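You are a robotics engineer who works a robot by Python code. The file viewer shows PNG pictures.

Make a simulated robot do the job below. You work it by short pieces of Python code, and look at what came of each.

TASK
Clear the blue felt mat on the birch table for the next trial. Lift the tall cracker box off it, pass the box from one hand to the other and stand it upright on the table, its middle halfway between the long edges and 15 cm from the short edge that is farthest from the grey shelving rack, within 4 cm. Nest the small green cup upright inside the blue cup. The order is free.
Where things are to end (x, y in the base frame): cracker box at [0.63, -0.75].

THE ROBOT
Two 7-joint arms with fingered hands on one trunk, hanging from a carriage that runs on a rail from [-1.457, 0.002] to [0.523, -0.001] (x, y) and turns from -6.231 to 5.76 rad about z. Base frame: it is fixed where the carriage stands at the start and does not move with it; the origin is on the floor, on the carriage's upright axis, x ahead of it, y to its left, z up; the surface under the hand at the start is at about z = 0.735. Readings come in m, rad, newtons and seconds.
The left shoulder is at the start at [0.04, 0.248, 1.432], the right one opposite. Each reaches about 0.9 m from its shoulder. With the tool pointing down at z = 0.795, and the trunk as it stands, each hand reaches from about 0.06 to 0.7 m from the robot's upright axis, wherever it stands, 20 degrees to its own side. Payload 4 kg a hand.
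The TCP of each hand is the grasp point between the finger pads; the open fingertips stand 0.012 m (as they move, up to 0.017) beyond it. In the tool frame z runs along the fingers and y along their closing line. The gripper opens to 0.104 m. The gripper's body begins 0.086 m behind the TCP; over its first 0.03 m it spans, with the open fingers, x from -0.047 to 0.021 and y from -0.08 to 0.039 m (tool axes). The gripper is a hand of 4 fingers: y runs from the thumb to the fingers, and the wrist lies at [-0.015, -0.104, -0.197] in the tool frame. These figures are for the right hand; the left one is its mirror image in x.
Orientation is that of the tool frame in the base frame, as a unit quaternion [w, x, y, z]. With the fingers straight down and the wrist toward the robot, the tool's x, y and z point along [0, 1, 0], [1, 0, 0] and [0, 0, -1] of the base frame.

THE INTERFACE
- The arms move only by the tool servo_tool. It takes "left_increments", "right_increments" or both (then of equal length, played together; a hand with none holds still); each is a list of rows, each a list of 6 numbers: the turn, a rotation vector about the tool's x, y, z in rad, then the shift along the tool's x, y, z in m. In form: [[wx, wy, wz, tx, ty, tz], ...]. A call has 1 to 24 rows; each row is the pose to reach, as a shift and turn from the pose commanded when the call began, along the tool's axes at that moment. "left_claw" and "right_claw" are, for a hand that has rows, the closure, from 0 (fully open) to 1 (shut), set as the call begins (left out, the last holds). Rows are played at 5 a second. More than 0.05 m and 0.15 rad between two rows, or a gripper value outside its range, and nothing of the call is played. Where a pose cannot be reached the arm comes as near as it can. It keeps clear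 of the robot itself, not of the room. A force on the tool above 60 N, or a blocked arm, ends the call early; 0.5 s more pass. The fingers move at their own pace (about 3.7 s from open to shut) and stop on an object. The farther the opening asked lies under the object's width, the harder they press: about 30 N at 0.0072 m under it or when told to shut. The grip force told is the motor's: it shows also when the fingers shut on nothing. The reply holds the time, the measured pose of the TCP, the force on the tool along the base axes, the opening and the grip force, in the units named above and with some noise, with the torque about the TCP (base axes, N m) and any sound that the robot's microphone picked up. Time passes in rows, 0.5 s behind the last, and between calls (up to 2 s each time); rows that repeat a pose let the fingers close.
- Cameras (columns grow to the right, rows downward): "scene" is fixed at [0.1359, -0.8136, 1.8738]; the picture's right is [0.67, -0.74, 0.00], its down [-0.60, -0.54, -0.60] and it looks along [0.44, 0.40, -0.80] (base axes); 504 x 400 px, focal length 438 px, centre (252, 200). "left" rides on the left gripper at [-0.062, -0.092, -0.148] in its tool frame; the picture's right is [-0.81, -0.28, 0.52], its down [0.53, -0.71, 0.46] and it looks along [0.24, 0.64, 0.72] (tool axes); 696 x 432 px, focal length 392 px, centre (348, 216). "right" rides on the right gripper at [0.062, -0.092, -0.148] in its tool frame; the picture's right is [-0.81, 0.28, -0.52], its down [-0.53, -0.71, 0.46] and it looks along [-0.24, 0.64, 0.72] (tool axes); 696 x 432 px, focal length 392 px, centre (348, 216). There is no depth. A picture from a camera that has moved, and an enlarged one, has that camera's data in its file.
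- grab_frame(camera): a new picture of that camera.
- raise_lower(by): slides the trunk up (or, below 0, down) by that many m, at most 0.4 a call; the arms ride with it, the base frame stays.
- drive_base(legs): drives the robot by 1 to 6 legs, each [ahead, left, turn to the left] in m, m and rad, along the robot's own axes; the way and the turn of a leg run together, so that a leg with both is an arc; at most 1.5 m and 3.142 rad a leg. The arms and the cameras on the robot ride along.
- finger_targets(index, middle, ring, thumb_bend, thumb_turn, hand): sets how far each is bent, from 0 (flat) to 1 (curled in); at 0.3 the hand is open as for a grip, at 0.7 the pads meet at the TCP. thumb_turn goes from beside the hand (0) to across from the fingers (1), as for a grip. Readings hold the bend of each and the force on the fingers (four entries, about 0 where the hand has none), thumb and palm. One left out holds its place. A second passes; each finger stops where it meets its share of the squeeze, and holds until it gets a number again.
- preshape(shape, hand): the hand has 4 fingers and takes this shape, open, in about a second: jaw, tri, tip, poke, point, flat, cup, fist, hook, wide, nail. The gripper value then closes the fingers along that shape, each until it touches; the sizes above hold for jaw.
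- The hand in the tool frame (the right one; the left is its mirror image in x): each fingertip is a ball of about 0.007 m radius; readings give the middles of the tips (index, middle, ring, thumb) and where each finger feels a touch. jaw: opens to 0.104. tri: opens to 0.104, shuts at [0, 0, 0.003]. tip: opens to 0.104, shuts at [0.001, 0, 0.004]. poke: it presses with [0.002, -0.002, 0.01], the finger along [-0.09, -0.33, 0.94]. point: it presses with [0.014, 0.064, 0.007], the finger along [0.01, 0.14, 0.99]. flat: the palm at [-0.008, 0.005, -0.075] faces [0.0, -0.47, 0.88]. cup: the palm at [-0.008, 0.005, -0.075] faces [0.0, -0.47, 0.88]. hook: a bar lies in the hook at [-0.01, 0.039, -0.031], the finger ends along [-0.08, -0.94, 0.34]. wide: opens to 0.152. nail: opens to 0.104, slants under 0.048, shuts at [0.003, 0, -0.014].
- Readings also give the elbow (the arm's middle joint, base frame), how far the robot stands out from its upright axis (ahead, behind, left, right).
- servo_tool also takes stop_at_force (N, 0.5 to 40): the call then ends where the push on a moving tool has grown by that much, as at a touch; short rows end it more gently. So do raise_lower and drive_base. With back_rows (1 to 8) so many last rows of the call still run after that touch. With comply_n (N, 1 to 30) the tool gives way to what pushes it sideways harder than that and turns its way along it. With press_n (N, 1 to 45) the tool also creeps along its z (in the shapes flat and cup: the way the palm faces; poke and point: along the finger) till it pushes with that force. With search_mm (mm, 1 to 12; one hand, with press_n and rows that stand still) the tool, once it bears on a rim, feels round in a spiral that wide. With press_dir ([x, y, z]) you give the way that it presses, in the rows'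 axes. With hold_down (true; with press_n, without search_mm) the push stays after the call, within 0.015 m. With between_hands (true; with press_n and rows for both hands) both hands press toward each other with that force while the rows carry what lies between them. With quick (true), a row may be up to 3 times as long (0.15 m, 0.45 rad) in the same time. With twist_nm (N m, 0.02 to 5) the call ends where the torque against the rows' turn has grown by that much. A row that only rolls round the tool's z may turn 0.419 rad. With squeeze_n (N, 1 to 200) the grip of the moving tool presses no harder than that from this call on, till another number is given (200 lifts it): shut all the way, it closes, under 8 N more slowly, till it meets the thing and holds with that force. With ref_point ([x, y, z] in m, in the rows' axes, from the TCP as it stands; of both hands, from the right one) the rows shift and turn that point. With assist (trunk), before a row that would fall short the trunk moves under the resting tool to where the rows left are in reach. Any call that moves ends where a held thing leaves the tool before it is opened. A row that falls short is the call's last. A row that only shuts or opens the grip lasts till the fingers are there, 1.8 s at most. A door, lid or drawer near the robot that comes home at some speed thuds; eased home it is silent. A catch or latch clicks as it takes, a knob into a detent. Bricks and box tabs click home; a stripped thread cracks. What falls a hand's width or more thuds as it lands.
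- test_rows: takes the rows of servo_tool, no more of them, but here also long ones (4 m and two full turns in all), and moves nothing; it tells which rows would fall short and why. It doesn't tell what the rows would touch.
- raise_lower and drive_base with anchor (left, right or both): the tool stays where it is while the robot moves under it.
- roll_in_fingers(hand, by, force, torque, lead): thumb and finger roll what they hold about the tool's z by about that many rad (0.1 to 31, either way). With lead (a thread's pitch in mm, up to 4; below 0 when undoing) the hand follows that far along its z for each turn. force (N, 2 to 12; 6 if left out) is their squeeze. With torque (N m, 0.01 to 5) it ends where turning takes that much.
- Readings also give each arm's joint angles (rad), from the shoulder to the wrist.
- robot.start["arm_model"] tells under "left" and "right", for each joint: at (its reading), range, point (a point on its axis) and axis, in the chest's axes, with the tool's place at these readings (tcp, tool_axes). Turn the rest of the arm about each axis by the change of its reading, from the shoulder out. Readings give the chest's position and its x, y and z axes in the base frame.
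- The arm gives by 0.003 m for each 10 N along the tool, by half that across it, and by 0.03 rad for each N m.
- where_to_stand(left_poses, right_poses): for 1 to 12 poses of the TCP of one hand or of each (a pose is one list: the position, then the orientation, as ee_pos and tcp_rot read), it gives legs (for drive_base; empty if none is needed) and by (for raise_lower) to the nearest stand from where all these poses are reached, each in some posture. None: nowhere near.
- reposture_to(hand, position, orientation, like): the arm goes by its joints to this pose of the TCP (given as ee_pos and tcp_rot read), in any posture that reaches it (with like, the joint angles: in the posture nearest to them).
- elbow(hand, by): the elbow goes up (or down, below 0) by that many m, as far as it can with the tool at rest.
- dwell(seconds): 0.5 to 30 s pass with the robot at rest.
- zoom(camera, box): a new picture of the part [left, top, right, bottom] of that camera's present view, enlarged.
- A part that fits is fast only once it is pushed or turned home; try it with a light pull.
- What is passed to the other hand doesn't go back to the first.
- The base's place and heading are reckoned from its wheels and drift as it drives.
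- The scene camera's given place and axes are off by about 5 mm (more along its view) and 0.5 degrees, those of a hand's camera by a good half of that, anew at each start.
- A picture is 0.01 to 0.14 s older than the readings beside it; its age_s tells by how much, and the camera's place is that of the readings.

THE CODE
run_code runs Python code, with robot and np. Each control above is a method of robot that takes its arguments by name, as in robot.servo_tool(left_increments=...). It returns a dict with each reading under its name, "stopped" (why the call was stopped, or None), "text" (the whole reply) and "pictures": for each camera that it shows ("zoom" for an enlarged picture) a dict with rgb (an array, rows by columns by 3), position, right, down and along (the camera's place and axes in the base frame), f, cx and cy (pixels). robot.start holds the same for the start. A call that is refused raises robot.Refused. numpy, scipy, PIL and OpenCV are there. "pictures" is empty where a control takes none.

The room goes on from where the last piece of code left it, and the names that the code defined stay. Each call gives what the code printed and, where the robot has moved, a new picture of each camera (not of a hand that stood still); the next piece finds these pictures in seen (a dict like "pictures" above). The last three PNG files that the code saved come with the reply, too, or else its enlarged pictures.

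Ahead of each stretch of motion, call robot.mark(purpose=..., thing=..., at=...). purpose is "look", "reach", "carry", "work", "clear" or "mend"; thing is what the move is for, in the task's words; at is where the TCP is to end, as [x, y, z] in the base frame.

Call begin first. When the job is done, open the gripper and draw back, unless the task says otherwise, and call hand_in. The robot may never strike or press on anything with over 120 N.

Request:
begin()

```text
The code runs in /workdir/runs/start0.
time: 0.0
left_ee_pos: [0.4597, -0.0217, 1.0235]
left_tcp_rot: [0.0, 0.708, 0.706, 0.0]
left_ft_force: [-0.4, -0.4, -0.3]
left_moment: [-0.01, -0.03, -0.02]
left_gripper_width: 0.1034
left_grasp_force: 0.1
left_shape: jaw
left_bend: [0.3, 0.3, 0.3, 0.3, 0.97]
left_finger forces: [0.0, 0.1, 0.1, 0.0, 0.0, 0.1]
left_fingertips: [[-0.006, 0.0578, 0.0031], [0.0107, 0.059, 0.0036], [0.0279, 0.0601, 0.0], [0.0, -0.0588, 0.0009]]
left_joint angles: [0.401, 0.208, -0.988, 1.85, -0.093, -1.543, 1.002]
left_elbow: [0.1824, 0.2899, 1.1408]
right_ee_pos: [0.341, -0.3089, 1.066]
right_tcp_rot: [0.0, 0.707, 0.707, 0.0]
right_ft_force: [-0.2, 0.3, -0.2]
right_moment: [0.01, -0.03, -0.01]
right_gripper_width: 0.1037
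right_grasp_force: 0.1
right_shape: jaw
right_bend: [0.3, 0.3, 0.3, 0.3, 0.97]
right_finger forces: [0.0, 0.0, 0.0, 0.1, 0.0, 0.0]
right_fingertips: [[0.0054, 0.0582, 0.0028], [-0.011, 0.0591, 0.004], [-0.0278, 0.059, 0.0003], [0.0005, -0.0592, 0.0009]]
right_joint angles: [-0.38, 1.747, -0.374, 2.51, 0.216, -0.857, 1.595]
right_elbow: [0.0839, -0.5715, 1.4666]
trunk travel left (down, up): [-0.554, 0.209]
robot x, y, heading: [0.0032, -0.0013, -0.004]
stands out: [0.535, 0.094, 0.358, 0.646]
chest position: [0.0007, -0.0017, 1.4323]
chest axes: [[1.0, 0.0, 0.0], [0.0, 1.0, 0.0], [0.0, 0.0, 1.0]]
at 0 s; pictures: scene, right, left
```

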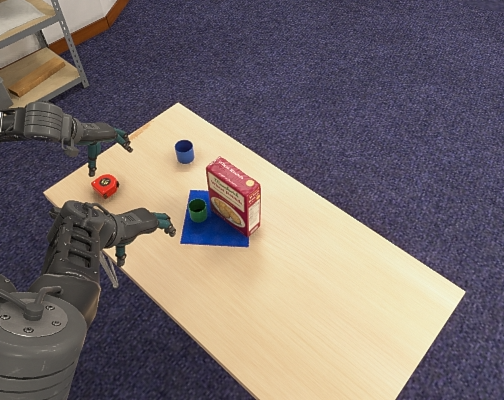

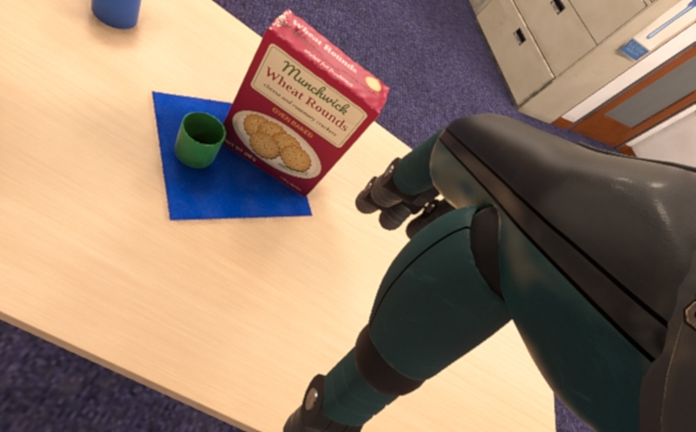

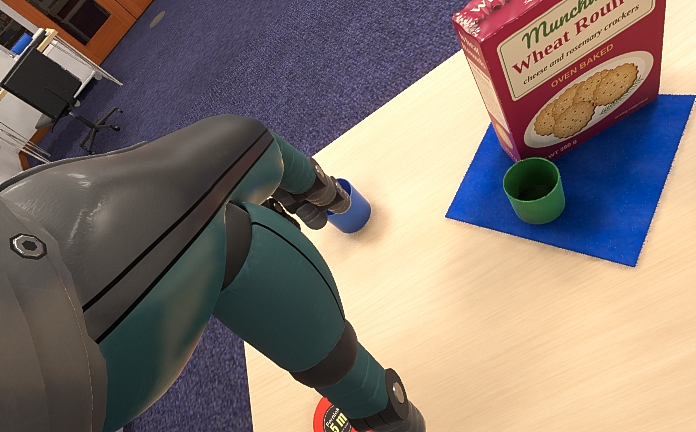

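```python
import numpy as np, json
from PIL import Image
S=robot.start
print(S.keys())
for k,v in S['pictures'].items():
    print(k,{a:(b if a!='rgb' else b.shape) for a,b in v.items()})
print(json.dumps(S['arm_model'],default=lambda o:o.tolist()))
def save(p,name,scale=1):
    im=Image.fromarray(np.asarray(p['rgb']).astype(np.uint8))
    if scale!=1: im=im.resize((int(im.width*scale),int(im.height*scale)),Image.LANCZOS)
    im.save(name)
z1=robot.zoom(camera='scene',box=[160,125,286,255])
print(z1.keys()); 
p=z1['pictures']['zoom']; print({a:(b if a!='rgb' else b.shape) for a,b in p.items()})
z2=robot.zoom(camera='right',box=[130,0,410,230])
z3=robot.zoom(camera='left',box=[420,0,696,276])
```

```text
dict_keys(['stopped', 'text', 'time', 'left_ee_pos', 'left_tcp_rot', 'left_ft_force', 'left_moment', 'left_gripper_width', 'left_grasp_force', 'left_shape', 'left_bend', 'left_finger forces', 'left_fingertips', 'left_joint angles', 'left_elbow', 'right_ee_pos', 'right_tcp_rot', 'right_ft_force', 'right_moment', 'right_gripper_width', 'right_grasp_force', 'right_shape', 'right_bend', 'right_finger forces', 'right_fingertips', 'right_joint angles', 'right_elbow', 'trunk travel left (down, up)', 'robot x, y, heading', 'stands out', 'chest position', 'chest axes', 'pictures', 'arm_model'])
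scene {'position': array([ 0.1359, -0.8136,  1.8738]), 'right': array([ 0.6684, -0.7438,  0.    ]), 'down': array([-0.5969, -0.5365, -0.5965]), 'along': array([ 0.4437,  0.3988, -0.8026]), 'f': 437.6, 'cx': 252.0, 'cy': 200.0, 'age_s': 0.051, 'rgb': (400, 504, 3)}
right {'position': array([ 0.2469, -0.2462,  1.2146]), 'right': array([ 0.2737, -0.8116,  0.5162]), 'down': array([-0.7139, -0.5311, -0.4564]), 'along': array([ 0.6445, -0.2436, -0.7248]), 'f': 391.9, 'cx': 348.0, 'cy': 216.0, 'age_s': 0.021, 'rgb': (432, 696, 3)}
left {'position': array([ 0.3675, -0.0849,  1.1733]), 'right': array([-0.2751, -0.8107, -0.5169]), 'down': array([-0.7131,  0.5326, -0.4559]), 'along': array([ 0.6448,  0.2432, -0.7246]), 'f': 391.9, 'cx': 348.0, 'cy': 216.0, 'age_s': 0.028, 'rgb': (432, 696, 3)}
{"left": {"at": [0.40108, 0.20822, -0.98838, 1.84953, -0.09215, -1.54339, 1.00252], "range": [[-1.15192, 2.96706], [-0.40143, 2.56563], [-2.56563, 2.56563], [0.03491, 2.51327], [-2.86234, 2.86234], [-2.00713, 2.00713], [-3.00197, 3.00197]], "point": [[0.04, 0.1765, 0.0], [0.04, 0.2483, 0.0], [0.0772, 0.2684, -0.0877], [0.1816, 0.2902, -0.2905], [0.248, 0.1946, -0.2828], [0.3547, -0.0068, -0.2107], [0.3878, -0.0067, -0.2546]], "axis": [[0.0, -1.0, 0.0], [0.9206, 0.0, 0.3904], [-0.382, -0.2066, 0.9008], [-0.7245, -0.5381, -0.4307], [-0.4464, 0.8425, -0.3016], [-0.6731, -0.5382, -0.5072], [-0.6016, -0.0003, 0.7988]], "slides": [false, false, false, false, false, false, false], "tcp": [0.4591, -0.0217, -0.408], "tool_axes": [[-0.0002, 1.0, 0.0003], [1.0, 0.0002, -0.0002], [-0.0002, 0.0003, -1.0]]}, "right": {"at": [-0.38031, 1.7476, -0.37385, 2.50909, 0.2166, -0.85731, 1.59453], "range": [[-1.15192, 2.96706], [-0.40143, 2.56563], [-2.56563, 2.56563], [0.03491, 2.51327], [-2.86234, 2.86234], [-2.00713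, 2.00713], [-3.00197, 3.00197]], "point": [[0.04, -0.1765, 0.0], [0.04, -0.2483, 0.0], [0.0464, -0.3441, 0.0159], [0.0837, -0.5697, 0.0321], [0.1457, -0.5041, -0.0418], [0.2364, -0.3234, -0.1693], [0.2695, -0.3234, -0.2132]], "axis": [[0.0, -1.0, 0.0], [-0.9286, 0.0, 0.3712], [0.0653, -0.9844, 0.1634], [0.6793, 0.1638, 0.7154], [0.3794, 0.756, -0.5334], [0.7984, 0.0238, 0.6017], [0.6018, 0.0002, -0.7986]], "slides": [false, false, false, false, false, false, false], "tcp": [0.3408, -0.3084, -0.3665], "tool_axes": [[-0.0002, 1.0, 0.0001], [1.0, 0.0002, 0.0], [0.0, 0.0001, -1.0]]}}
dict_keys(['stopped', 'text', '3.08 times; it has an f, cx and cy of its own', 'pictures'])
{'position': array([ 0.1359, -0.8136,  1.8738]), 'right': array([ 0.6684, -0.7438,  0.    ]), 'down': array([-0.5969, -0.5365, -0.5965]), 'along': array([ 0.4437,  0.3988, -0.8026]), 'f': 1346.3, 'cx': 341.2, 'cy': 230.8, 'age_s': 0.051, 'rgb': (400, 504, 3)}
at 0 s; pictures: 002_zoom.png, 003_zoom.png, 004_zoom.png
```

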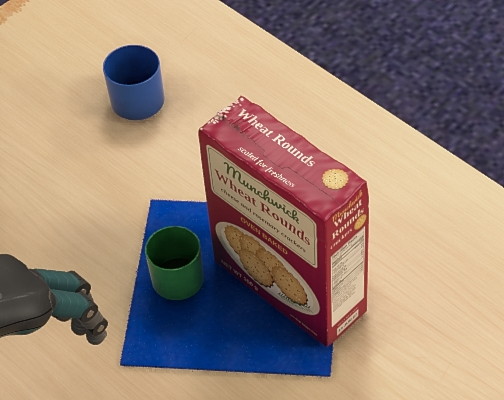

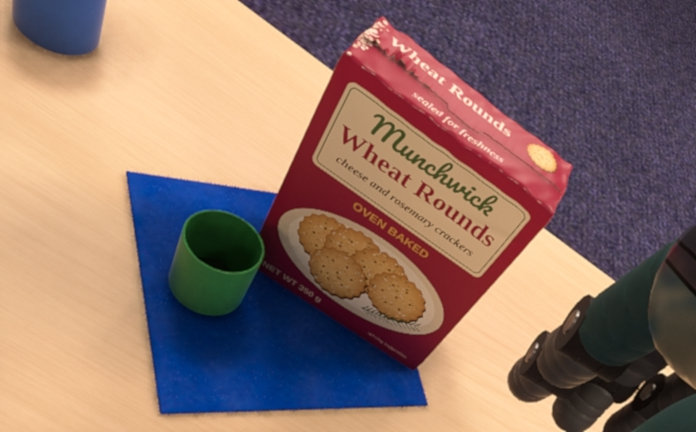

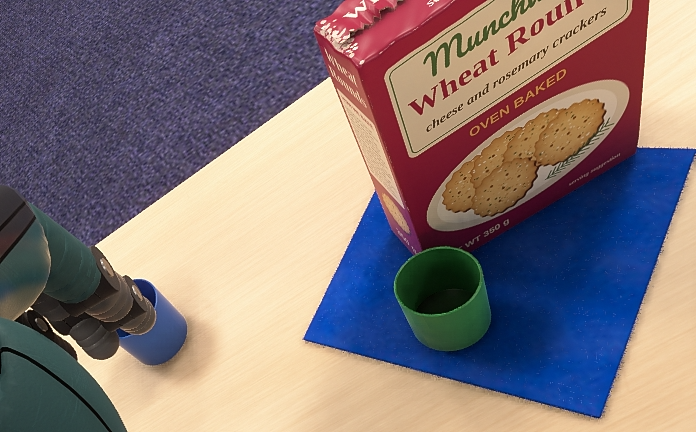

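```python
Z1=z1['pictures']['zoom'];Z2=z2['pictures']['zoom'];Z3=z3['pictures']['zoom']
P0=S['pictures']
def ray(p,u,v):
    d=np.array(p['along'])+np.array(p['right'])*(u-p['cx'])/p['f']+np.array(p['down'])*(v-p['cy'])/p['f']
    return np.array(p['position']),d/np.linalg.norm(d)
def onz(p,u,v,z):
    o,d=ray(p,u,v); return o+d*(z-o[2])/d[2]
def tri(*obs):
    A=np.zeros((3,3));b=np.zeros(3);rs=[ray(*o) for o in obs]
    for o,d in rs:
        M=np.eye(3)-np.outer(d,d);A+=M;b+=M@o
    x=np.linalg.solve(A,b)
    return x.round(4),[round(float(np.linalg.norm(np.cross(x-o,d))),4) for o,d in rs]
def proj(p,x):
    d=np.asarray(x)-np.array(p['position']); z=d@np.array(p['along'])
    return np.stack([p['cx']+p['f']*(d@np.array(p['right']))/z,p['cy']+p['f']*(d@np.array(p['down']))/z],-1)
np.set_printoptions(precision=4,suppress=True,linewidth=150)
print('mat A',tri((Z1,151,200),(Z2,127,172),(Z3,304,340)))
print('mat B',tri((Z1,121,365),(Z2,160,413),(Z3,601,417)))
print('mat C',tri((Z1,331,376),(Z2,427,405),(Z3,695,149)))
print('box top front left',tri((Z1,199,131),(Z2,345,53),(Z3,357,66)))
print('box top back left',tri((Z1,243,96),(Z2,384,16),(Z3,315,26)))
print('box top front right',tri((Z1,326,221),(Z2,553,212)))
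print('box top back right',tri((Z1,367,183),(Z2,572,165)))
print('box bot front right',tri((Z1,327,345),(Z2,415,369),(Z3,635,153)))
print('box bot front left',tri((Z2,250,263),(Z3,421,258)))
print('box bot back right',onz(Z1,367,310,0.737))
print('green rim',tri((Z1,173,247),(Z2,224,241),(Z3,438,281)))
print('blue rim',onz(Z1,132,64,0.80),'blue base',onz(Z1,137,100,0.735))
for uv in [(179,102),(465,292),(43,192),(257,399),(396,399)]:
    print(uv,onz(P0['scene'],*uv,0.735))
print('tape',onz(P0['scene'],105,186,0.75))
zz1=robot.zoom(camera='scene',box=[160,130,223,180]);zz2=robot.zoom(camera='scene',box=[170,185,233,235]);zz3=robot.zoom(camera='right',box=[60,0,200,87])
```

```text
mat A (array([ 0.6633, -0.0622,  0.734 ]), [0.005, 0.0058, 0.0008])
mat B (array([ 0.5021, -0.1907,  0.7304]), [0.0033, 0.0051, 0.0021])
mat C (array([ 0.6311, -0.3545,  0.7319]), [0.003, 0.0042, 0.0014])
box top front left (array([ 0.6522, -0.1727,  0.9441]), [0.0063, 0.0051, 0.0013])
box top back left (array([ 0.7077, -0.1742,  0.9454]), [0.0053, 0.0061, 0.0015])
box top front right (array([ 0.6539, -0.3296,  0.9418]), [0.0044, 0.0044])
box top back right (array([ 0.708 , -0.3289,  0.945 ]), [0.0052, 0.0052])
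box bot front right (array([ 0.6525, -0.3297,  0.7362]), [0.0026, 0.0044, 0.0021])
box bot front left (array([ 0.662 , -0.1715,  0.7381]), [0.0056, 0.0056])
box bot back right [ 0.7078 -0.3346  0.737 ]
green rim (array([ 0.6098, -0.1604,  0.7909]), [0.0038, 0.0052, 0.0016])
blue rim [0.7457 0.0423 0.8   ] blue base [0.7481 0.0485 0.735 ]
(179, 102) [0.9289 0.281  0.735 ]
(465, 292) [ 0.9256 -0.9069  0.735 ]
(43, 192) [0.3306 0.2851 0.735 ]
(257, 399) [ 0.3267 -0.6584  0.735 ]
(396, 399) [ 0.5518 -0.909   0.735 ]
tape [0.4776 0.1414 0.75  ]
at 0 s; pictures: 005_zoom.png, 006_zoom.png, 007_zoom.png
```

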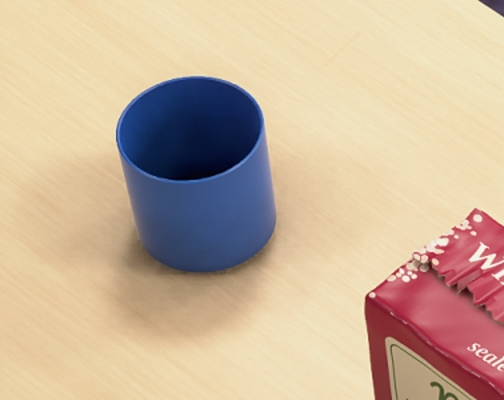

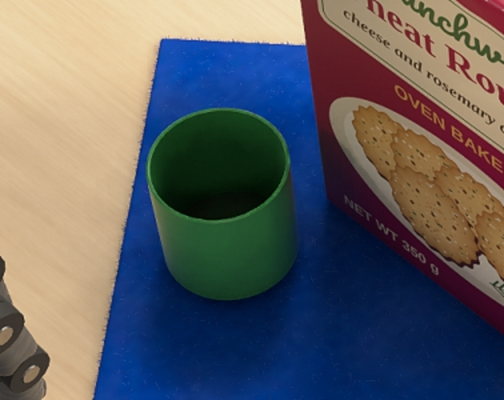

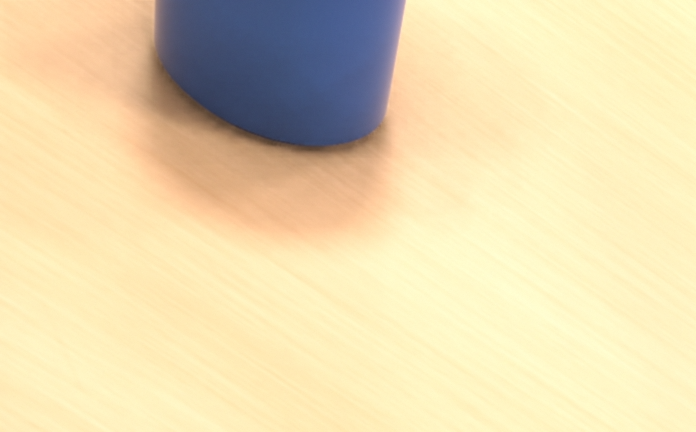

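```python
from scipy.spatial.transform import Rotation as Rot
from PIL import ImageDraw
def q2R(q): return Rot.from_quat([q[1],q[2],q[3],q[0]]).as_matrix()
def R2q(R):
    q=Rot.from_matrix(R).as_quat(); return [float(q[3]),float(q[0]),float(q[1]),float(q[2])]
def tips(r,h): return np.array(r[h+'_ee_pos'])+np.array(r[h+'_fingertips'])@q2R(r[h+'_tcp_rot']).T
def zoom(cam,box): return robot.zoom(camera=cam,box=[int(round(b)) for b in box])['pictures']['zoom']
def draw(p,name,pts=(),lines=(),scale=2):
    im=Image.fromarray(np.asarray(p['rgb']).astype(np.uint8)); im=im.resize((int(im.width*scale),int(im.height*scale)),Image.LANCZOS)
    d=ImageDraw.Draw(im)
    for x in pts:
        u,v=proj(p,x)*scale; d.ellipse([u-3,v-3,u+3,v+3],outline=(255,0,0))
    for L in lines:
        uv=proj(p,np.array(L))*scale; d.line([tuple(a) for a in uv],fill=(255,255,0),width=1)
    im.save(name)
ZB=zz1['pictures']['zoom'];ZG=zz2['pictures']['zoom'];ZBr=zz3['pictures']['zoom']
HL=zoom('scene',[50,105,145,180]);HR=zoom('scene',[90,195,185,270])
for h,p in(('left',HL),('right',HR)):
    R=q2R(S[h+'_tcp_rot']);t=np.array(S[h+'_ee_pos'])
    draw(p,h+'hand.png',pts=list(tips(S,h)),lines=[[t+R@np.array(a) for a in [(0,-.03,0.01),(0,-.03,-.05),(0,.03,-.05),(0,.03,0.01)]]])
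```

```text
at 0 s; pictures: lefthand.png, righthand.png
```

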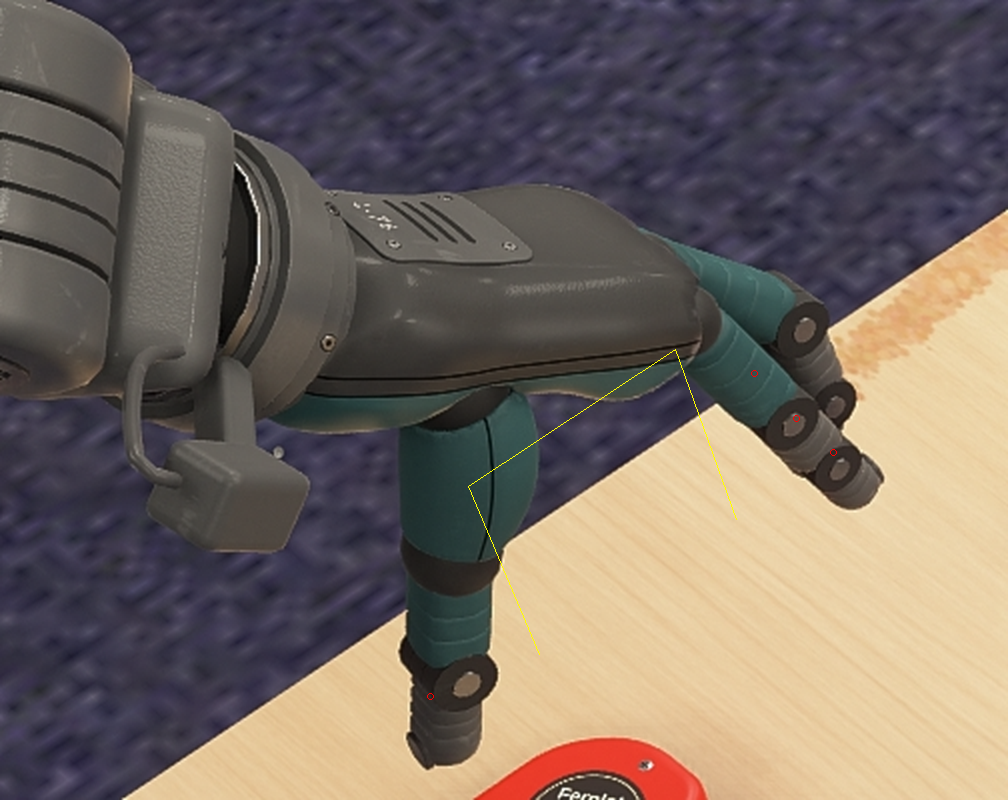

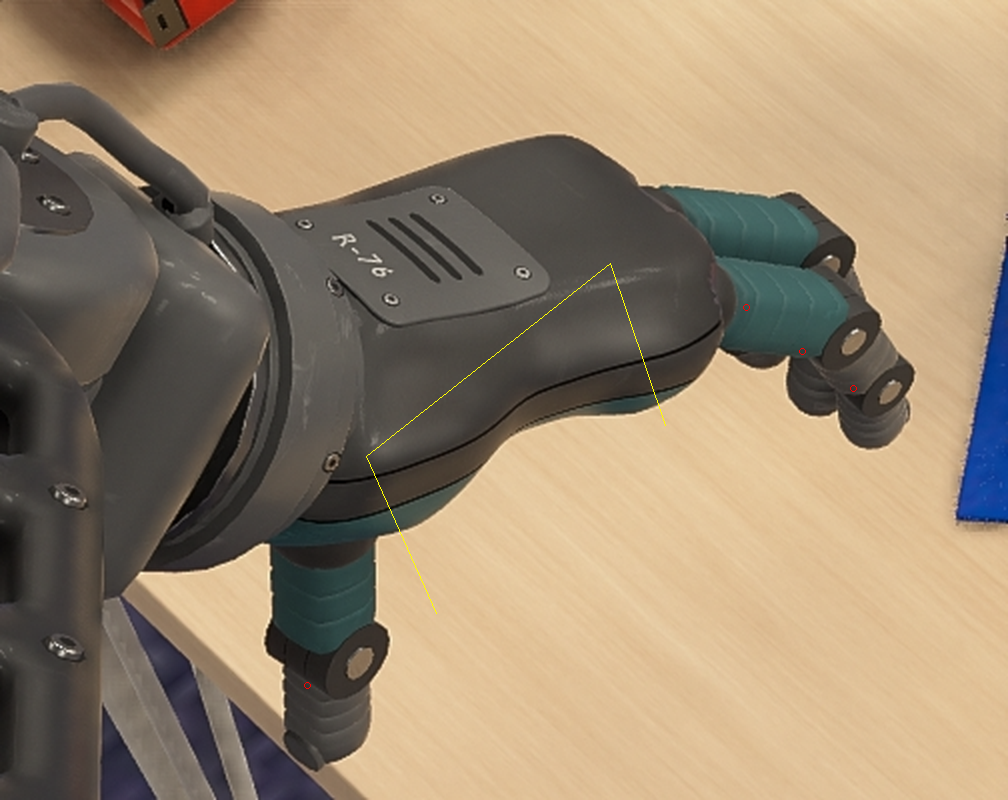

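```python
GL=zoom('left',[475,150,595,230]); GR=zoom('right',[145,103,261,175]); BL=zoom('left',[265,165,385,240])
for p,n in((GL,'a.png'),(GR,'b.png')): draw(p,n,scale=1.5)
draw(BL,'c.png',pts=list(tips(S,'left')),scale=1.5)
```

```text
at 0 s; pictures: a.png, b.png, c.png
```

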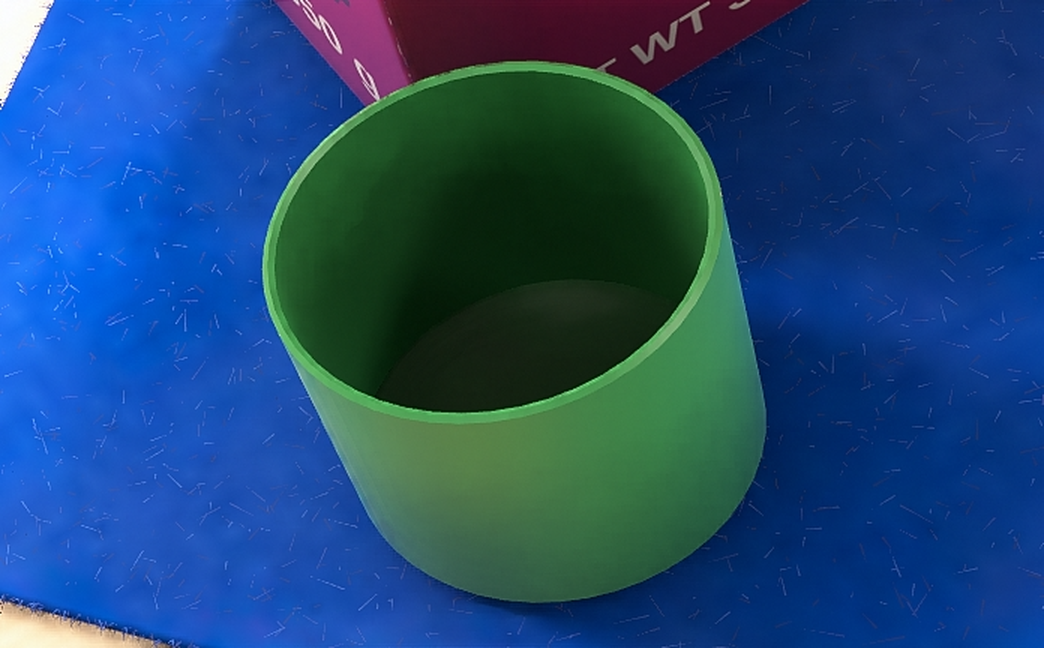

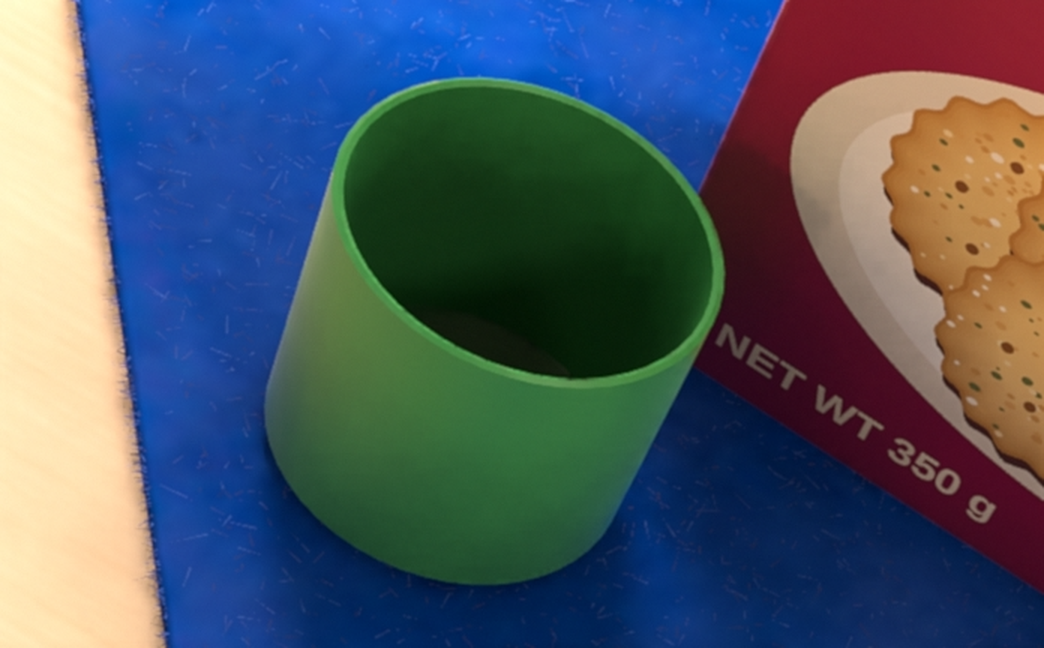

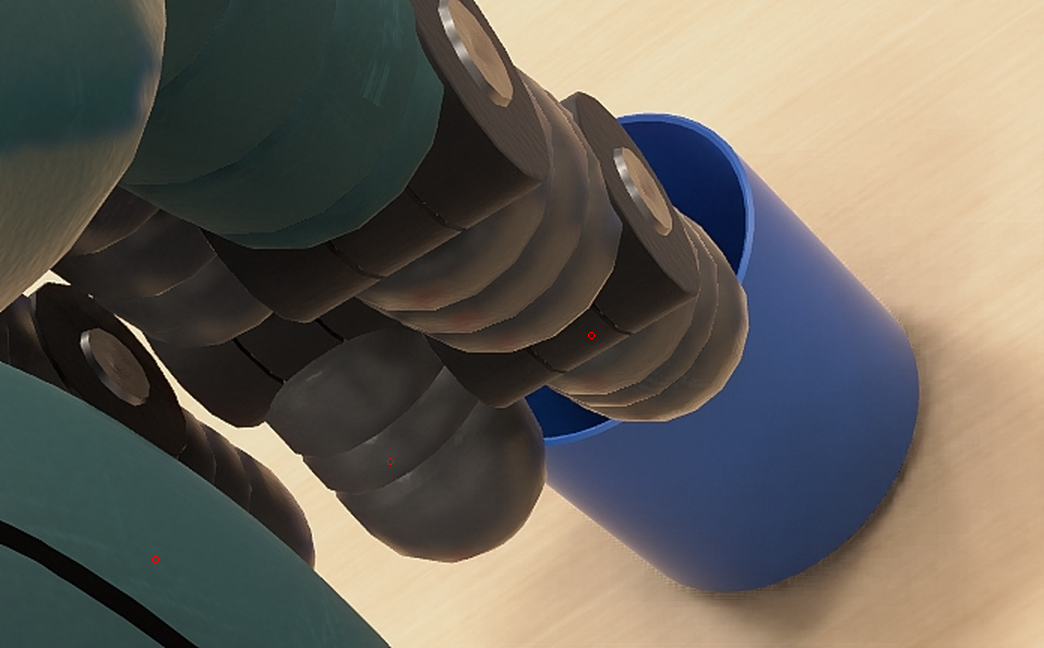

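```python
from scipy.optimize import least_squares
def corr(p,c):
    M=np.stack([p['right'],p['down'],p['along']],1); U,_,Vt=np.linalg.svd(M); M=U@Vt
    q=dict(p); q['position']=np.array(p['position'])+M@c[:3]; M2=M@Rot.from_rotvec(c[3:]).as_matrix()
    q['right'],q['down'],q['along']=M2.T; return q
def circ_res(p,uv,cx,cy,r,z):
    # signed image distance (in unzoomed px) of points to projected circle
    uv=np.array(uv,float); out=[]
    def g(u,v):
        X=onz(p,u,v,z); return np.hypot(X[0]-cx,X[1]-cy)-r
    for u,v in uv:
        a=g(u,v); gr=np.hypot(g(u+.5,v)-a,g(u,v+.5)-a)*2; out.append(a/gr*400/p['f'])
    return np.array(out)
A=lambda l,s=1:np.array(l,float)/s
circ=[('left',GL,'g',1,A([(263,268),(300,163),(400,88),(520,61),(620,80),(690,130),(723,210),(690,305),(620,370),(540,410),(450,423),(360,402),(290,342)],1.5)),
('left',GL,'g',0,A([(400,555),(460,589),(535,602),(620,587),(700,541),(750,480)],1.5)),
('right',GR,'g',1,A([(332,190),(360,120),(420,84),(480,78),(560,93),(650,143),(710,215),(724,275),(695,345),(640,380),(580,388),(500,375),(420,333),(360,265)],1.5)),
('right',GR,'g',0,A([(275,460),(330,530),(400,570),(480,584),(550,572),(595,543)],1.5)),
('scene',ZG,'g',1,A([(147,172),(165,130),(222,108),(270,123),(290,158),(275,195),(215,222),(165,205)])),
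('scene',ZG,'g',0,A([(180,284),(228,300),(270,287),(292,263)])),
('scene',ZB,'b',1,A([(116,135),(135,97),(195,76),(245,91),(264,122),(245,161),(185,182),(135,167)])),
('scene',ZB,'b',0,A([(160,262),(200,272),(245,261),(271,237)])),
('left',BL,'b',1,A([(655,113),(710,130),(745,175),(755,225),(748,270),(560,444),(605,432)],1.5)),
('left',BL,'b',0,A([(730,591),(800,572),(860,528),(905,460),(919,390)],1.5)),
('right',ZBr,'b',0,A([(175,85),(230,124),(280,142),(320,147),(365,137)]))]
mats=[[('scene',Z1,151,200),('right',Z2,127,172),('left',Z3,304,340),('scene',ZG,161,39)],[('scene',Z1,121,365),('right',Z2,160,413),('left',Z3,601,417)],[('scene',Z1,331,376),('right',Z2,427,405),('left',Z3,696,149)]]
boxo=[((-1,1,1),[('scene',Z1,199,131),('right',Z2,345,53),('left',Z3,357,66)]),((1,1,1),[('scene',Z1,243,96),('right',Z2,384,16),('left',Z3,315,26)]),((-1,-1,1),[('scene',Z1,326,221),('right',Z2,553,212)]),((1,-1,1),[('scene',Z1,367,183),('right',Z2,572,165)]),((-1,-1,0),[('scene',Z1,327,345),('right',Z2,415,369),('left',Z3,635,153)]),((1,-1,0),[('scene',Z1,367,310)])]
tl,tr=tips(S,'left'),tips(S,'right')
known=[('left',BL,tl[1],A((447,463),1.5),3),('left',BL,tl[0],A((637,318),1.5),3),('scene',HL,tl[3],A((447,735),2),.8),('scene',HL,tl[0],A((853,482),2),.8),('scene',HR,tr[3],A((328,728),2),.8),('scene',HR,tr[2],A((872,418),2),.8),('scene',HR,tr[1],A((817,385),2),.8)]
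def unpack(x): return {'scene':x[0:6],'left':x[6:12],'right':x[12:18]},x[18],x[19],{'g':x[20:24],'b':x[24:28]},x[28:34].reshape(3,2),x[34:40]
def boxpt(b,s,z0):
    c,s_=np.cos(b[2]),np.sin(b[2]); lx,ly=s[0]*b[3]/2,s[1]*b[4]/2
    return np.array([b[0]+c*lx-s_*ly,b[1]+s_*lx+c*ly,z0+s[2]*b[5]])
def res(x):
    C,zt,mt,cups,mc,b=unpack(x); r=[]
    r+=list(C['scene']/[.004,.004,.008,.007,.007,.007])
    for h in('left','right'): r+=list(C[h]/[.003,.003,.004,.005,.005,.005])
    r+=[(zt-.735)/.003,(mt-.002)/.001]
    for cam,p,k,top,uv in circ:
        c=cups[k]; z0=zt+(mt if k=='g' else 0)
        r+=list(circ_res(corr(p,C[cam]),uv,c[0],c[1],c[2],z0+top*c[3])/.35)
    for i,o in enumerate(mats):
        for cam,p,u,v in o: r+=list((proj(corr(p,C[cam]),[*mc[i],zt+mt])-[u,v])*400/p['f']/.6)
    for s,o in boxo:
        for cam,p,u,v in o: r+=list((proj(corr(p,C[cam]),boxpt(b,s,zt+mt))-[u,v])*400/p['f']/(2 if s[2] else 1))
    for cam,p,X,uv,sg in known: r+=list((proj(corr(p,C[cam]),X)-uv)*400/p['f']/sg)
    return np.array(r)
x0=np.r_[np.zeros(18),.735,.002,.61,-.16,.027,.056,.746,.045,.032,.064,.663,-.062,.502,-.19,.631,-.354,.68,-.251,0,.056,.158,.21]
sol=least_squares(res,x0,x_scale=.003,loss='soft_l1'); C,zt,mt,cups,mc,bx=unpack(sol.x)
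sd=np.sqrt(np.diag(np.linalg.inv(sol.jac.T@sol.jac)))
print(np.sqrt(np.mean(sol.fun**2)),np.abs(sol.fun).max());print(C,zt,mt,cups,mc,bx,sep='\n');print(sd[18:])
# arm model
AM=S['arm_model']
def fk(h,q,full=False):
    m=AM[h];R=np.eye(3);t=np.zeros(3);pts=[]
    for i in range(7):
        p=np.array(m['point'][i]);a=np.array(m['axis'][i]);a=a/np.linalg.norm(a)
        pts.append(R@p+t)
        Ri=Rot.from_rotvec(a*(q[i]-m['at'][i])).as_matrix()
        t=R@(p-Ri@p)+t;R=R@Ri
    P=R@np.array(m['tcp'])+t;T=R@np.array(m['tool_axes']).T
    return (P,T,np.array(pts)) if full else (P,T)
Rz=lambda a:Rot.from_rotvec([0,0,a]).as_matrix()
Rx=lambda a:Rot.from_rotvec([a,0,0]).as_matrix()
Ry=lambda a:Rot.from_rotvec([0,a,0]).as_matrix()
DOWN=np.array([[0,1,0],[1,0,0],[0,0,-1.]]).T
def ik(h,P,T,stand,q0,w=0.01):
    bx_,hd,cz=stand;Rb=Rz(hd);o=np.array([bx_,0,cz]);Pl=Rb.T@(np.array(P)-o);Tl=Rb.T@T
    rg=np.array(AM[h]['range']);mid=rg.mean(1);hw=(rg[:,1]-rg[:,0])/2
    def f(q):
        p,t=fk(h,q);return np.r_[(p-Pl)*10,Rot.from_matrix(t@Tl.T).as_rotvec()*3,w*(q-q0),w*2*((q-mid)/hw)**3]
    s=least_squares(f,np.clip(q0,rg[:,0]+1e-3,rg[:,1]-1e-3),bounds=(rg[:,0],rg[:,1]))
    pts=fk(h,s.x,True)[2]@Rb.T+o
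    return s.x,float(np.linalg.norm(s.fun[:6])),pts
```

```text
0.5135985823526322 1.6924212833894579
{'scene': array([-0.0004, -0.0042, -0.0009,  0.0015, -0.0026,  0.0041]), 'left': array([-0.0038,  0.0002, -0.0013, -0.0016,  0.0004, -0.0011]), 'right': array([-0.0014, -0.0003,  0.0041, -0.0026, -0.0002, -0.0006])}
0.7384387030378547
0.002444525446995196
{'g': array([ 0.6095, -0.1581,  0.0274,  0.0523]), 'b': array([0.7517, 0.0568, 0.0312, 0.0562])}
[[ 0.6598 -0.0612]
 [ 0.4986 -0.188 ]
 [ 0.626  -0.3493]]
[ 0.6802 -0.2485 -0.0204  0.0575  0.1561  0.2045]
[0.0033 0.001  0.0022 0.0015 0.0002 0.0006 0.003  0.0022 0.0003 0.0006 0.0026 0.0019 0.0019 0.0015 0.0025 0.002  0.0029 0.0017 0.0165 0.0025 0.0017
 0.0021]
at 0 s; pictures: none, as the robot has not moved
```

```python
d2r=np.radians
def sideL(a,yaw=0): return Rz(yaw)@Rx(-(np.pi/2-a))@DOWN
print(sideL(d2r(12)))
TLg=sideL(d2r(14),-0.02)
def margin(h,q):
    rg=np.array(AM[h]['range']);return np.minimum(q-rg[:,0],rg[:,1]-q)
posesL=[([0.682,-0.13,0.895],TLg),([0.681,-0.2175,0.872],TLg),([0.63,-0.2175,0.97],TLg),([0.61,-0.158,0.79],Rz(-.35)@DOWN),([0.752,0.057,0.80],Rz(-.2)@DOWN)]
posesR=[([0.63,-0.26,1.09],DOWN),([0.63,-0.25,1.0],DOWN),([0.63,-0.755,0.90],Rz(-.0)@DOWN)]
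def ev(st,pr=False):
    out=[]
    for h,ps in(('left',posesL),('right',posesR)):
        q=np.array(AM[h]['at'])
        for P,T in ps:
            q,e,pts=ik(h,P,T,st,q);out.append(margin(h,q).min()-10*e)
            if pr:print(h,P,q.round(2),round(e,4),'elbow',pts[3].round(2),'m',margin(h,q).min().round(2))
    return min(out)
rs=[]
for bx_ in(.15,.2,.25):
    for hd in(0,-.2,-.4):
        for cz in(1.25,1.31,1.37):
            rs.append((ev((bx_,hd,cz)),bx_,hd,cz))
rs.sort(reverse=True);print(np.array(rs[:10]));ev(rs[0][1:],True)
w=robot.where_to_stand(left_poses=[list(P)+R2q(T) for P,T in posesL],right_poses=[list(P)+R2q(T) for P,T in posesR]);print(w['text'])
```

```text
[[ 0.      1.      0.    ]
 [ 0.2079  0.     -0.9781]
 [-0.9781  0.     -0.2079]]
[[ 0.4045  0.2    -0.4     1.25  ]
 [ 0.2575  0.2    -0.2     1.37  ]
 [ 0.2266  0.25   -0.4     1.31  ]
 [ 0.2256  0.2    -0.2     1.31  ]
 [ 0.0947  0.25   -0.2     1.37  ]
 [ 0.0647  0.2     0.      1.25  ]
 [ 0.0596  0.2     0.      1.31  ]
 [ 0.0588  0.25   -0.2     1.31  ]
 [ 0.0334  0.15   -0.2     1.31  ]
 [ 0.0184  0.25   -0.4     1.37  ]]
left [0.682, -0.13, 0.895] [-0.18  0.44 -0.41  1.95  0.38 -0.21  1.37] 0.0001 elbow [0.36 0.34 0.95] m 0.57
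left [0.681, -0.2175, 0.872] [-0.06  0.2  -0.49  1.74  0.23 -0.22  1.34] 0.0001 elbow [0.36 0.26 0.93] m 0.6
left [0.63, -0.2175, 0.97] [-0.15  0.18 -0.52  2.09  0.02 -0.5   1.49] 0.0001 elbow [0.33 0.26 0.93] m 0.42
left [0.61, -0.158, 0.79] [ 0.17  0.22 -0.86  1.86 -0.25 -1.42  0.94] 0.0001 elbow [0.42 0.23 0.94] m 0.59
left [0.752, 0.057, 0.8] [ 0.06  0.71 -0.48  1.97  0.17 -1.21  0.89] 0.0001 elbow [0.45 0.38 1.  ] m 0.54
right [0.63, -0.26, 1.09] [ 1.13  0.67 -0.99  2.11  0.91 -1.55  0.8 ] 0.0002 elbow [ 0.3  -0.51  1.15] m 0.41
right [0.63, -0.25, 1.0] [ 1.09  0.72 -1.21  2.1   0.77 -1.35  0.89] 0.0001 elbow [ 0.28 -0.51  1.14] m 0.41
right [0.63, -0.755, 0.9] [ 1.06  0.7  -0.65  0.52  1.39 -1.04 -0.89] 0.0007 elbow [ 0.28 -0.52  1.14] m 0.48
legs: [[0.2266, -0.0004, 0.0]]
by: -0.3
at 0 s; pictures: scene
```

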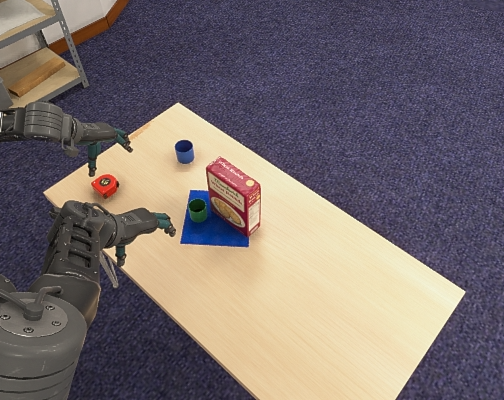

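```python
posesL=[([0.657,-0.144,1.0235],Rz(-.27)@DOWN),([0.682,-0.13,0.895],TLg),([0.681,-0.2175,0.872],TLg),([0.67,-0.25,0.96],Rz(-.15)@TLg),([0.61,-0.158,0.79],Rz(-.5)@DOWN),([0.752,0.057,0.88],Rz(-.3)@DOWN),([0.752,0.057,0.80],Rz(-.3)@DOWN)]
posesR=[([0.665,-0.29,1.09],Rz(-.17)@DOWN),([0.665,-0.28,0.99],Rz(-.17)@DOWN),([0.63,-0.755,0.90],Rz(-.17)@DOWN)]
for st in[(.22,-.27,1.31),(.22,-.27,1.29),(.23,-.3,1.30)]: print(st,ev(st,True))
```

```text
left [0.657, -0.144, 1.0235] [ 0.78  0.28 -1.11  2.01  0.26 -1.81  1.18] 0.0002 elbow [0.57 0.23 1.09] m 0.2
left [0.682, -0.13, 0.895] [-0.04  0.42 -0.64  1.72  0.42 -0.06  1.3 ] 0.0001 elbow [0.37 0.34 1.01] m 0.79
left [0.681, -0.2175, 0.872] [ 0.04  0.16 -0.67  1.49  0.35 -0.05  1.23] 0.0001 elbow [0.37 0.25 0.99] m 0.56
left [0.67, -0.25, 0.96] [ 0.18  0.24 -0.77  1.68  0.43 -0.27  1.29] 0.0 elbow [0.42 0.26 1.  ] m 0.64
left [0.61, -0.158, 0.79] [ 0.33  0.25 -1.14  1.67 -0.13 -1.2   0.99] 0.0001 elbow [0.45 0.25 1.01] m 0.65
left [0.752, 0.057, 0.88] [ 0.37  0.8  -0.83  1.97  0.3  -1.17  0.93] 0.0001 elbow [0.49 0.41 1.09] m 0.54
left [0.752, 0.057, 0.8] [ 0.31  0.73 -0.89  1.78  0.18 -1.    0.95] 0.0 elbow [0.47 0.39 1.07] m 0.73
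right [0.665, -0.29, 1.09] [ 0.88  0.84 -0.89  2.17  0.73 -1.55  0.93] 0.0002 elbow [ 0.32 -0.52  1.18] m 0.34
right [0.665, -0.28, 0.99] [ 0.8   0.86 -1.08  2.11  0.55 -1.34  1.03] 0.0001 elbow [ 0.3  -0.52  1.16] m 0.41
right [0.63, -0.755, 0.9] [ 0.6   0.95 -0.44  0.87  1.37 -0.86 -0.58] 0.0003 elbow [ 0.26 -0.53  1.16] m 0.84
(0.22, -0.27, 1.31) 0.19806348612069452
left [0.657, -0.144, 1.0235] [ 0.91  0.31 -1.17  2.02  0.37 -1.82  1.26] 0.0002 elbow [0.59 0.23 1.1 ] m 0.19
left [0.682, -0.13, 0.895] [-0.06  0.42 -0.61  1.79  0.41 -0.12  1.32] 0.0001 elbow [0.36 0.34 0.99] m 0.73
left [0.681, -0.2175, 0.872] [ 0.02  0.16 -0.65  1.56  0.3  -0.1   1.26] 0.0001 elbow [0.36 0.25 0.97] m 0.56
left [0.67, -0.25, 0.96] [ 0.18  0.24 -0.76  1.73  0.4  -0.32  1.32] 0.0 elbow [0.42 0.26 0.98] m 0.64
left [0.61, -0.158, 0.79] [ 0.35  0.26 -1.14  1.73 -0.1  -1.25  0.98] 0.0001 elbow [0.46 0.25 0.99] m 0.66
left [0.752, 0.057, 0.88] [ 0.39  0.82 -0.83  2.01  0.33 -1.21  0.93] 0.0001 elbow [0.49 0.41 1.08] m 0.5
left [0.752, 0.057, 0.8] [ 0.33  0.76 -0.89  1.84  0.21 -1.04  0.96] 0.0 elbow [0.48 0.4  1.06] m 0.68
right [0.665, -0.29, 1.09] [ 0.95  0.85 -0.9   2.18  0.78 -1.57  0.94] 0.0002 elbow [ 0.32 -0.52  1.17] m 0.34
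right [0.665, -0.28, 0.99] [ 0.87  0.87 -1.11  2.13  0.6  -1.37  1.04] 0.0001 elbow [ 0.31 -0.52  1.15] m 0.38
right [0.63, -0.755, 0.9] [ 0.62  1.   -0.5   0.93  1.4  -0.87 -0.54] 0.0003 elbow [ 0.25 -0.54  1.15] m 0.89
(0.22, -0.27, 1.29) 0.18583826425552719
left [0.657, -0.144, 1.0235] [ 0.84  0.33 -1.15  2.06  0.32 -1.84  1.26] 0.0002 elbow [0.6  0.23 1.1 ] m 0.16
left [0.682, -0.13, 0.895] [-0.12  0.41 -0.58  1.8   0.37 -0.09  1.32] 0.0001 elbow [0.37 0.34 1.  ] m 0.72
left [0.681, -0.2175, 0.872] [-0.02  0.16 -0.62  1.57  0.28 -0.08  1.25] 0.0001 elbow [0.37 0.25 0.98] m 0.56
left [0.67, -0.25, 0.96] [ 0.12  0.24 -0.73  1.75  0.37 -0.3   1.31] 0.0 elbow [0.42 0.26 0.99] m 0.64
left [0.61, -0.158, 0.79] [ 0.27  0.26 -1.09  1.74 -0.16 -1.24  0.97] 0.0001 elbow [0.45 0.25 1.  ] m 0.66
left [0.752, 0.057, 0.88] [ 0.29  0.83 -0.76  2.05  0.29 -1.2   0.94] 0.0001 elbow [0.49 0.42 1.08] m 0.47
left [0.752, 0.057, 0.8] [ 0.24  0.76 -0.83  1.86  0.17 -1.03  0.97] 0.0 elbow [0.48 0.4  1.06] m 0.65
right [0.665, -0.29, 1.09] [ 0.92  0.83 -0.91  2.18  0.75 -1.56  0.94] 0.0002 elbow [ 0.32 -0.52  1.17] m 0.33
right [0.665, -0.28, 0.99] [ 0.84  0.85 -1.11  2.13  0.57 -1.36  1.03] 0.0001 elbow [ 0.3  -0.52  1.15] m 0.39
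right [0.63, -0.755, 0.9] [ 0.63  0.96 -0.5   0.91  1.38 -0.87 -0.56] 0.0003 elbow [ 0.25 -0.54  1.16] m 0.87
(0.23, -0.3, 1.3) 0.16214507206044412
at 0 s; pictures: none, as the robot has not moved
```

```python
last=S
def show(r,hs=('left','right')):
    print('t',r['time'],'stopped',r['stopped'],'base',r.get('robot x, y, heading'),'chest',r.get('chest position'))
    for h in hs:
        if h+'_ee_pos' not in r: continue
        print(h,*[f"{k}={r.get(h+'_'+k)}" for k in('ee_pos','tcp_rot','ft_force','moment','gripper_width','grasp_force','finger forces','joint angles','elbow')])
    for l in r['text'].split('\n'):
        if any(w in l.lower() for w in('sound','touch','mean','heard','slip')): print('  >',l)
robot.mark(purpose='reach',thing='cracker box',at=[0.681,-0.217,0.872])
r=robot.drive_base(legs=[[0.22,0,-0.27]]);print(r['text'])
if not r['stopped']:
    r=robot.raise_lower(by=-0.12,anchor='left');show(r)
last=r
```

```text
time: 1.9
left_ee_pos: [0.6499, -0.1466, 1.0229]
left_tcp_rot: [0.0, 0.797, 0.604, 0.0]
left_ft_force: [-0.2, 0.4, -0.3]
left_moment: [-0.03, 0.01, 0.0]
left_gripper_width: 0.1034
left_grasp_force: 0.2
left_shape: jaw
left_bend: [0.3, 0.3, 0.3, 0.3, 0.97]
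left_finger forces: [0.0, 0.0, 0.1, 0.1, 0.0, 0.1]
left_fingertips: [[-0.006, 0.0578, 0.0031], [0.0107, 0.059, 0.0036], [0.0279, 0.0601, 0.0], [0.0, -0.0588, 0.0009]]
left_joint angles: [0.401, 0.208, -0.988, 1.85, -0.093, -1.543, 1.002]
left_elbow: [0.4663, 0.2277, 1.1394]
right_ee_pos: [0.4591, -0.39, 1.0655]
right_tcp_rot: [0.001, 0.797, 0.604, 0.0]
right_ft_force: [0.0, -0.8, -0.1]
right_moment: [-0.03, 0.0, 0.0]
right_gripper_width: 0.1037
right_grasp_force: 0.0
right_shape: jaw
right_bend: [0.3, 0.3, 0.3, 0.3, 0.97]
right_finger forces: [0.0, 0.1, 0.0, 0.0, 0.1, 0.0]
right_fingertips: [[0.0054, 0.0582, 0.0028], [-0.011, 0.0591, 0.004], [-0.0278, 0.059, 0.0003], [0.0005, -0.0592, 0.0009]]
right_joint angles: [-0.38, 1.747, -0.374, 2.51, 0.216, -0.857, 1.595]
right_elbow: [0.1397, -0.5721, 1.4656]
trunk travel left (down, up): [-0.554, 0.209]
robot x, y, heading: [0.2151, -0.0004, -0.274]
stands out: [0.535, 0.094, 0.358, 0.646]
chest position: [0.2132, -0.0011, 1.4326]
chest axes: [[0.9629, -0.27, 0.0001], [0.27, 0.9629, -0.0001], [-0.0001, 0.0001, 1.0]]
t 4.2 stopped None base [0.2162, -0.0055, -0.272] chest [0.2139, -0.0019, 1.3112]
left ee_pos=[0.6503, -0.1465, 1.0233] tcp_rot=[0.0, 0.797, 0.604, 0.0] ft_force=[-0.7, 0.1, 0.7] moment=[-0.02, -0.01, -0.01] gripper_width=0.1034 grasp_force=0.1 finger forces=[0.1, 0.0, 0.0, 0.0, 0.0, 0.0] joint angles=[0.539, 0.133, -0.904, 2.011, -0.003, -1.841, 0.909] elbow=[0.5009, 0.1969, 1.0414]
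right ee_pos=[0.4597, -0.3909, 0.9454] tcp_rot=[0.001, 0.797, 0.604, 0.0] ft_force=[-0.5, 0.1, -0.3] moment=[-0.03, 0.01, 0.01] gripper_width=0.1037 grasp_force=0.0 finger forces=[0.0, 0.0, 0.0, 0.1, 0.0, 0.0] joint angles=[-0.368, 1.752, -0.382, 2.512, 0.22, -0.857, 1.595] elbow=[0.1394, -0.5698, 1.346]
at 4 s; pictures: scene, right, left
```

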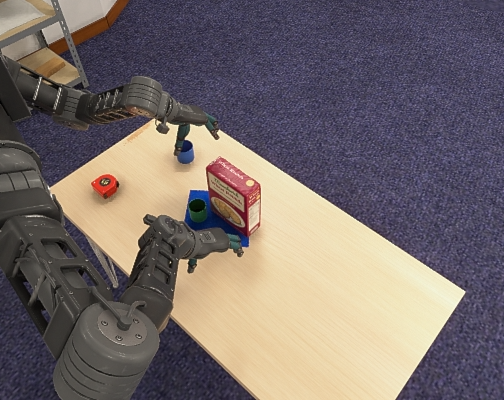

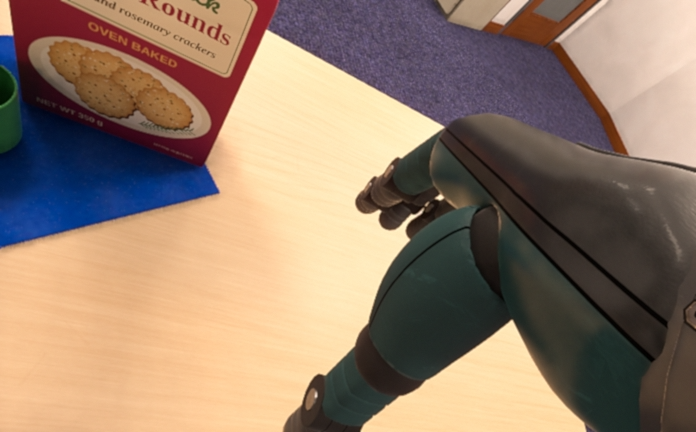

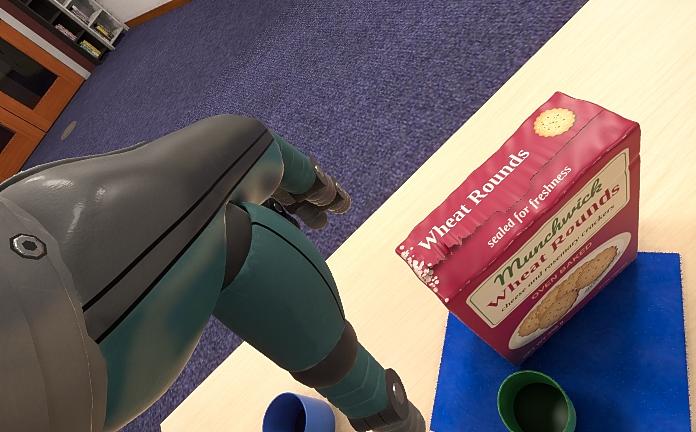

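```python
P1=dict(seen);R1=last
def boxlines(b,z0):
    L=[]
    for z in(0,1): L.append([boxpt(b,(a,c,z),z0) for a,c in[(-1,-1),(-1,1),(1,1),(1,-1),(-1,-1)]])
    for a in(-1,1):
        for c in(-1,1): L.append([boxpt(b,(a,c,0),z0),boxpt(b,(a,c,1),z0)])
    return L
def circle(x,y,r,z): 
    a=np.linspace(0,2*np.pi,60);return np.stack([x+r*np.cos(a),y+r*np.sin(a),z+0*a],1)
def model():
    g,b=cups['g'],cups['b']
    return boxlines(bx,zt+mt)+[circle(*g[:3],zt+mt+g[3]),circle(*g[:3],zt+mt),circle(*b[:3],zt+b[3]),circle(*b[:3],zt)]
for h in('left','right'):
    draw(corr(P1[h],C[h]),h+'.png',pts=[[*m,zt+mt] for m in mc],lines=model(),scale=2)
```

```text
at 4 s; pictures: left.png, right.png
```

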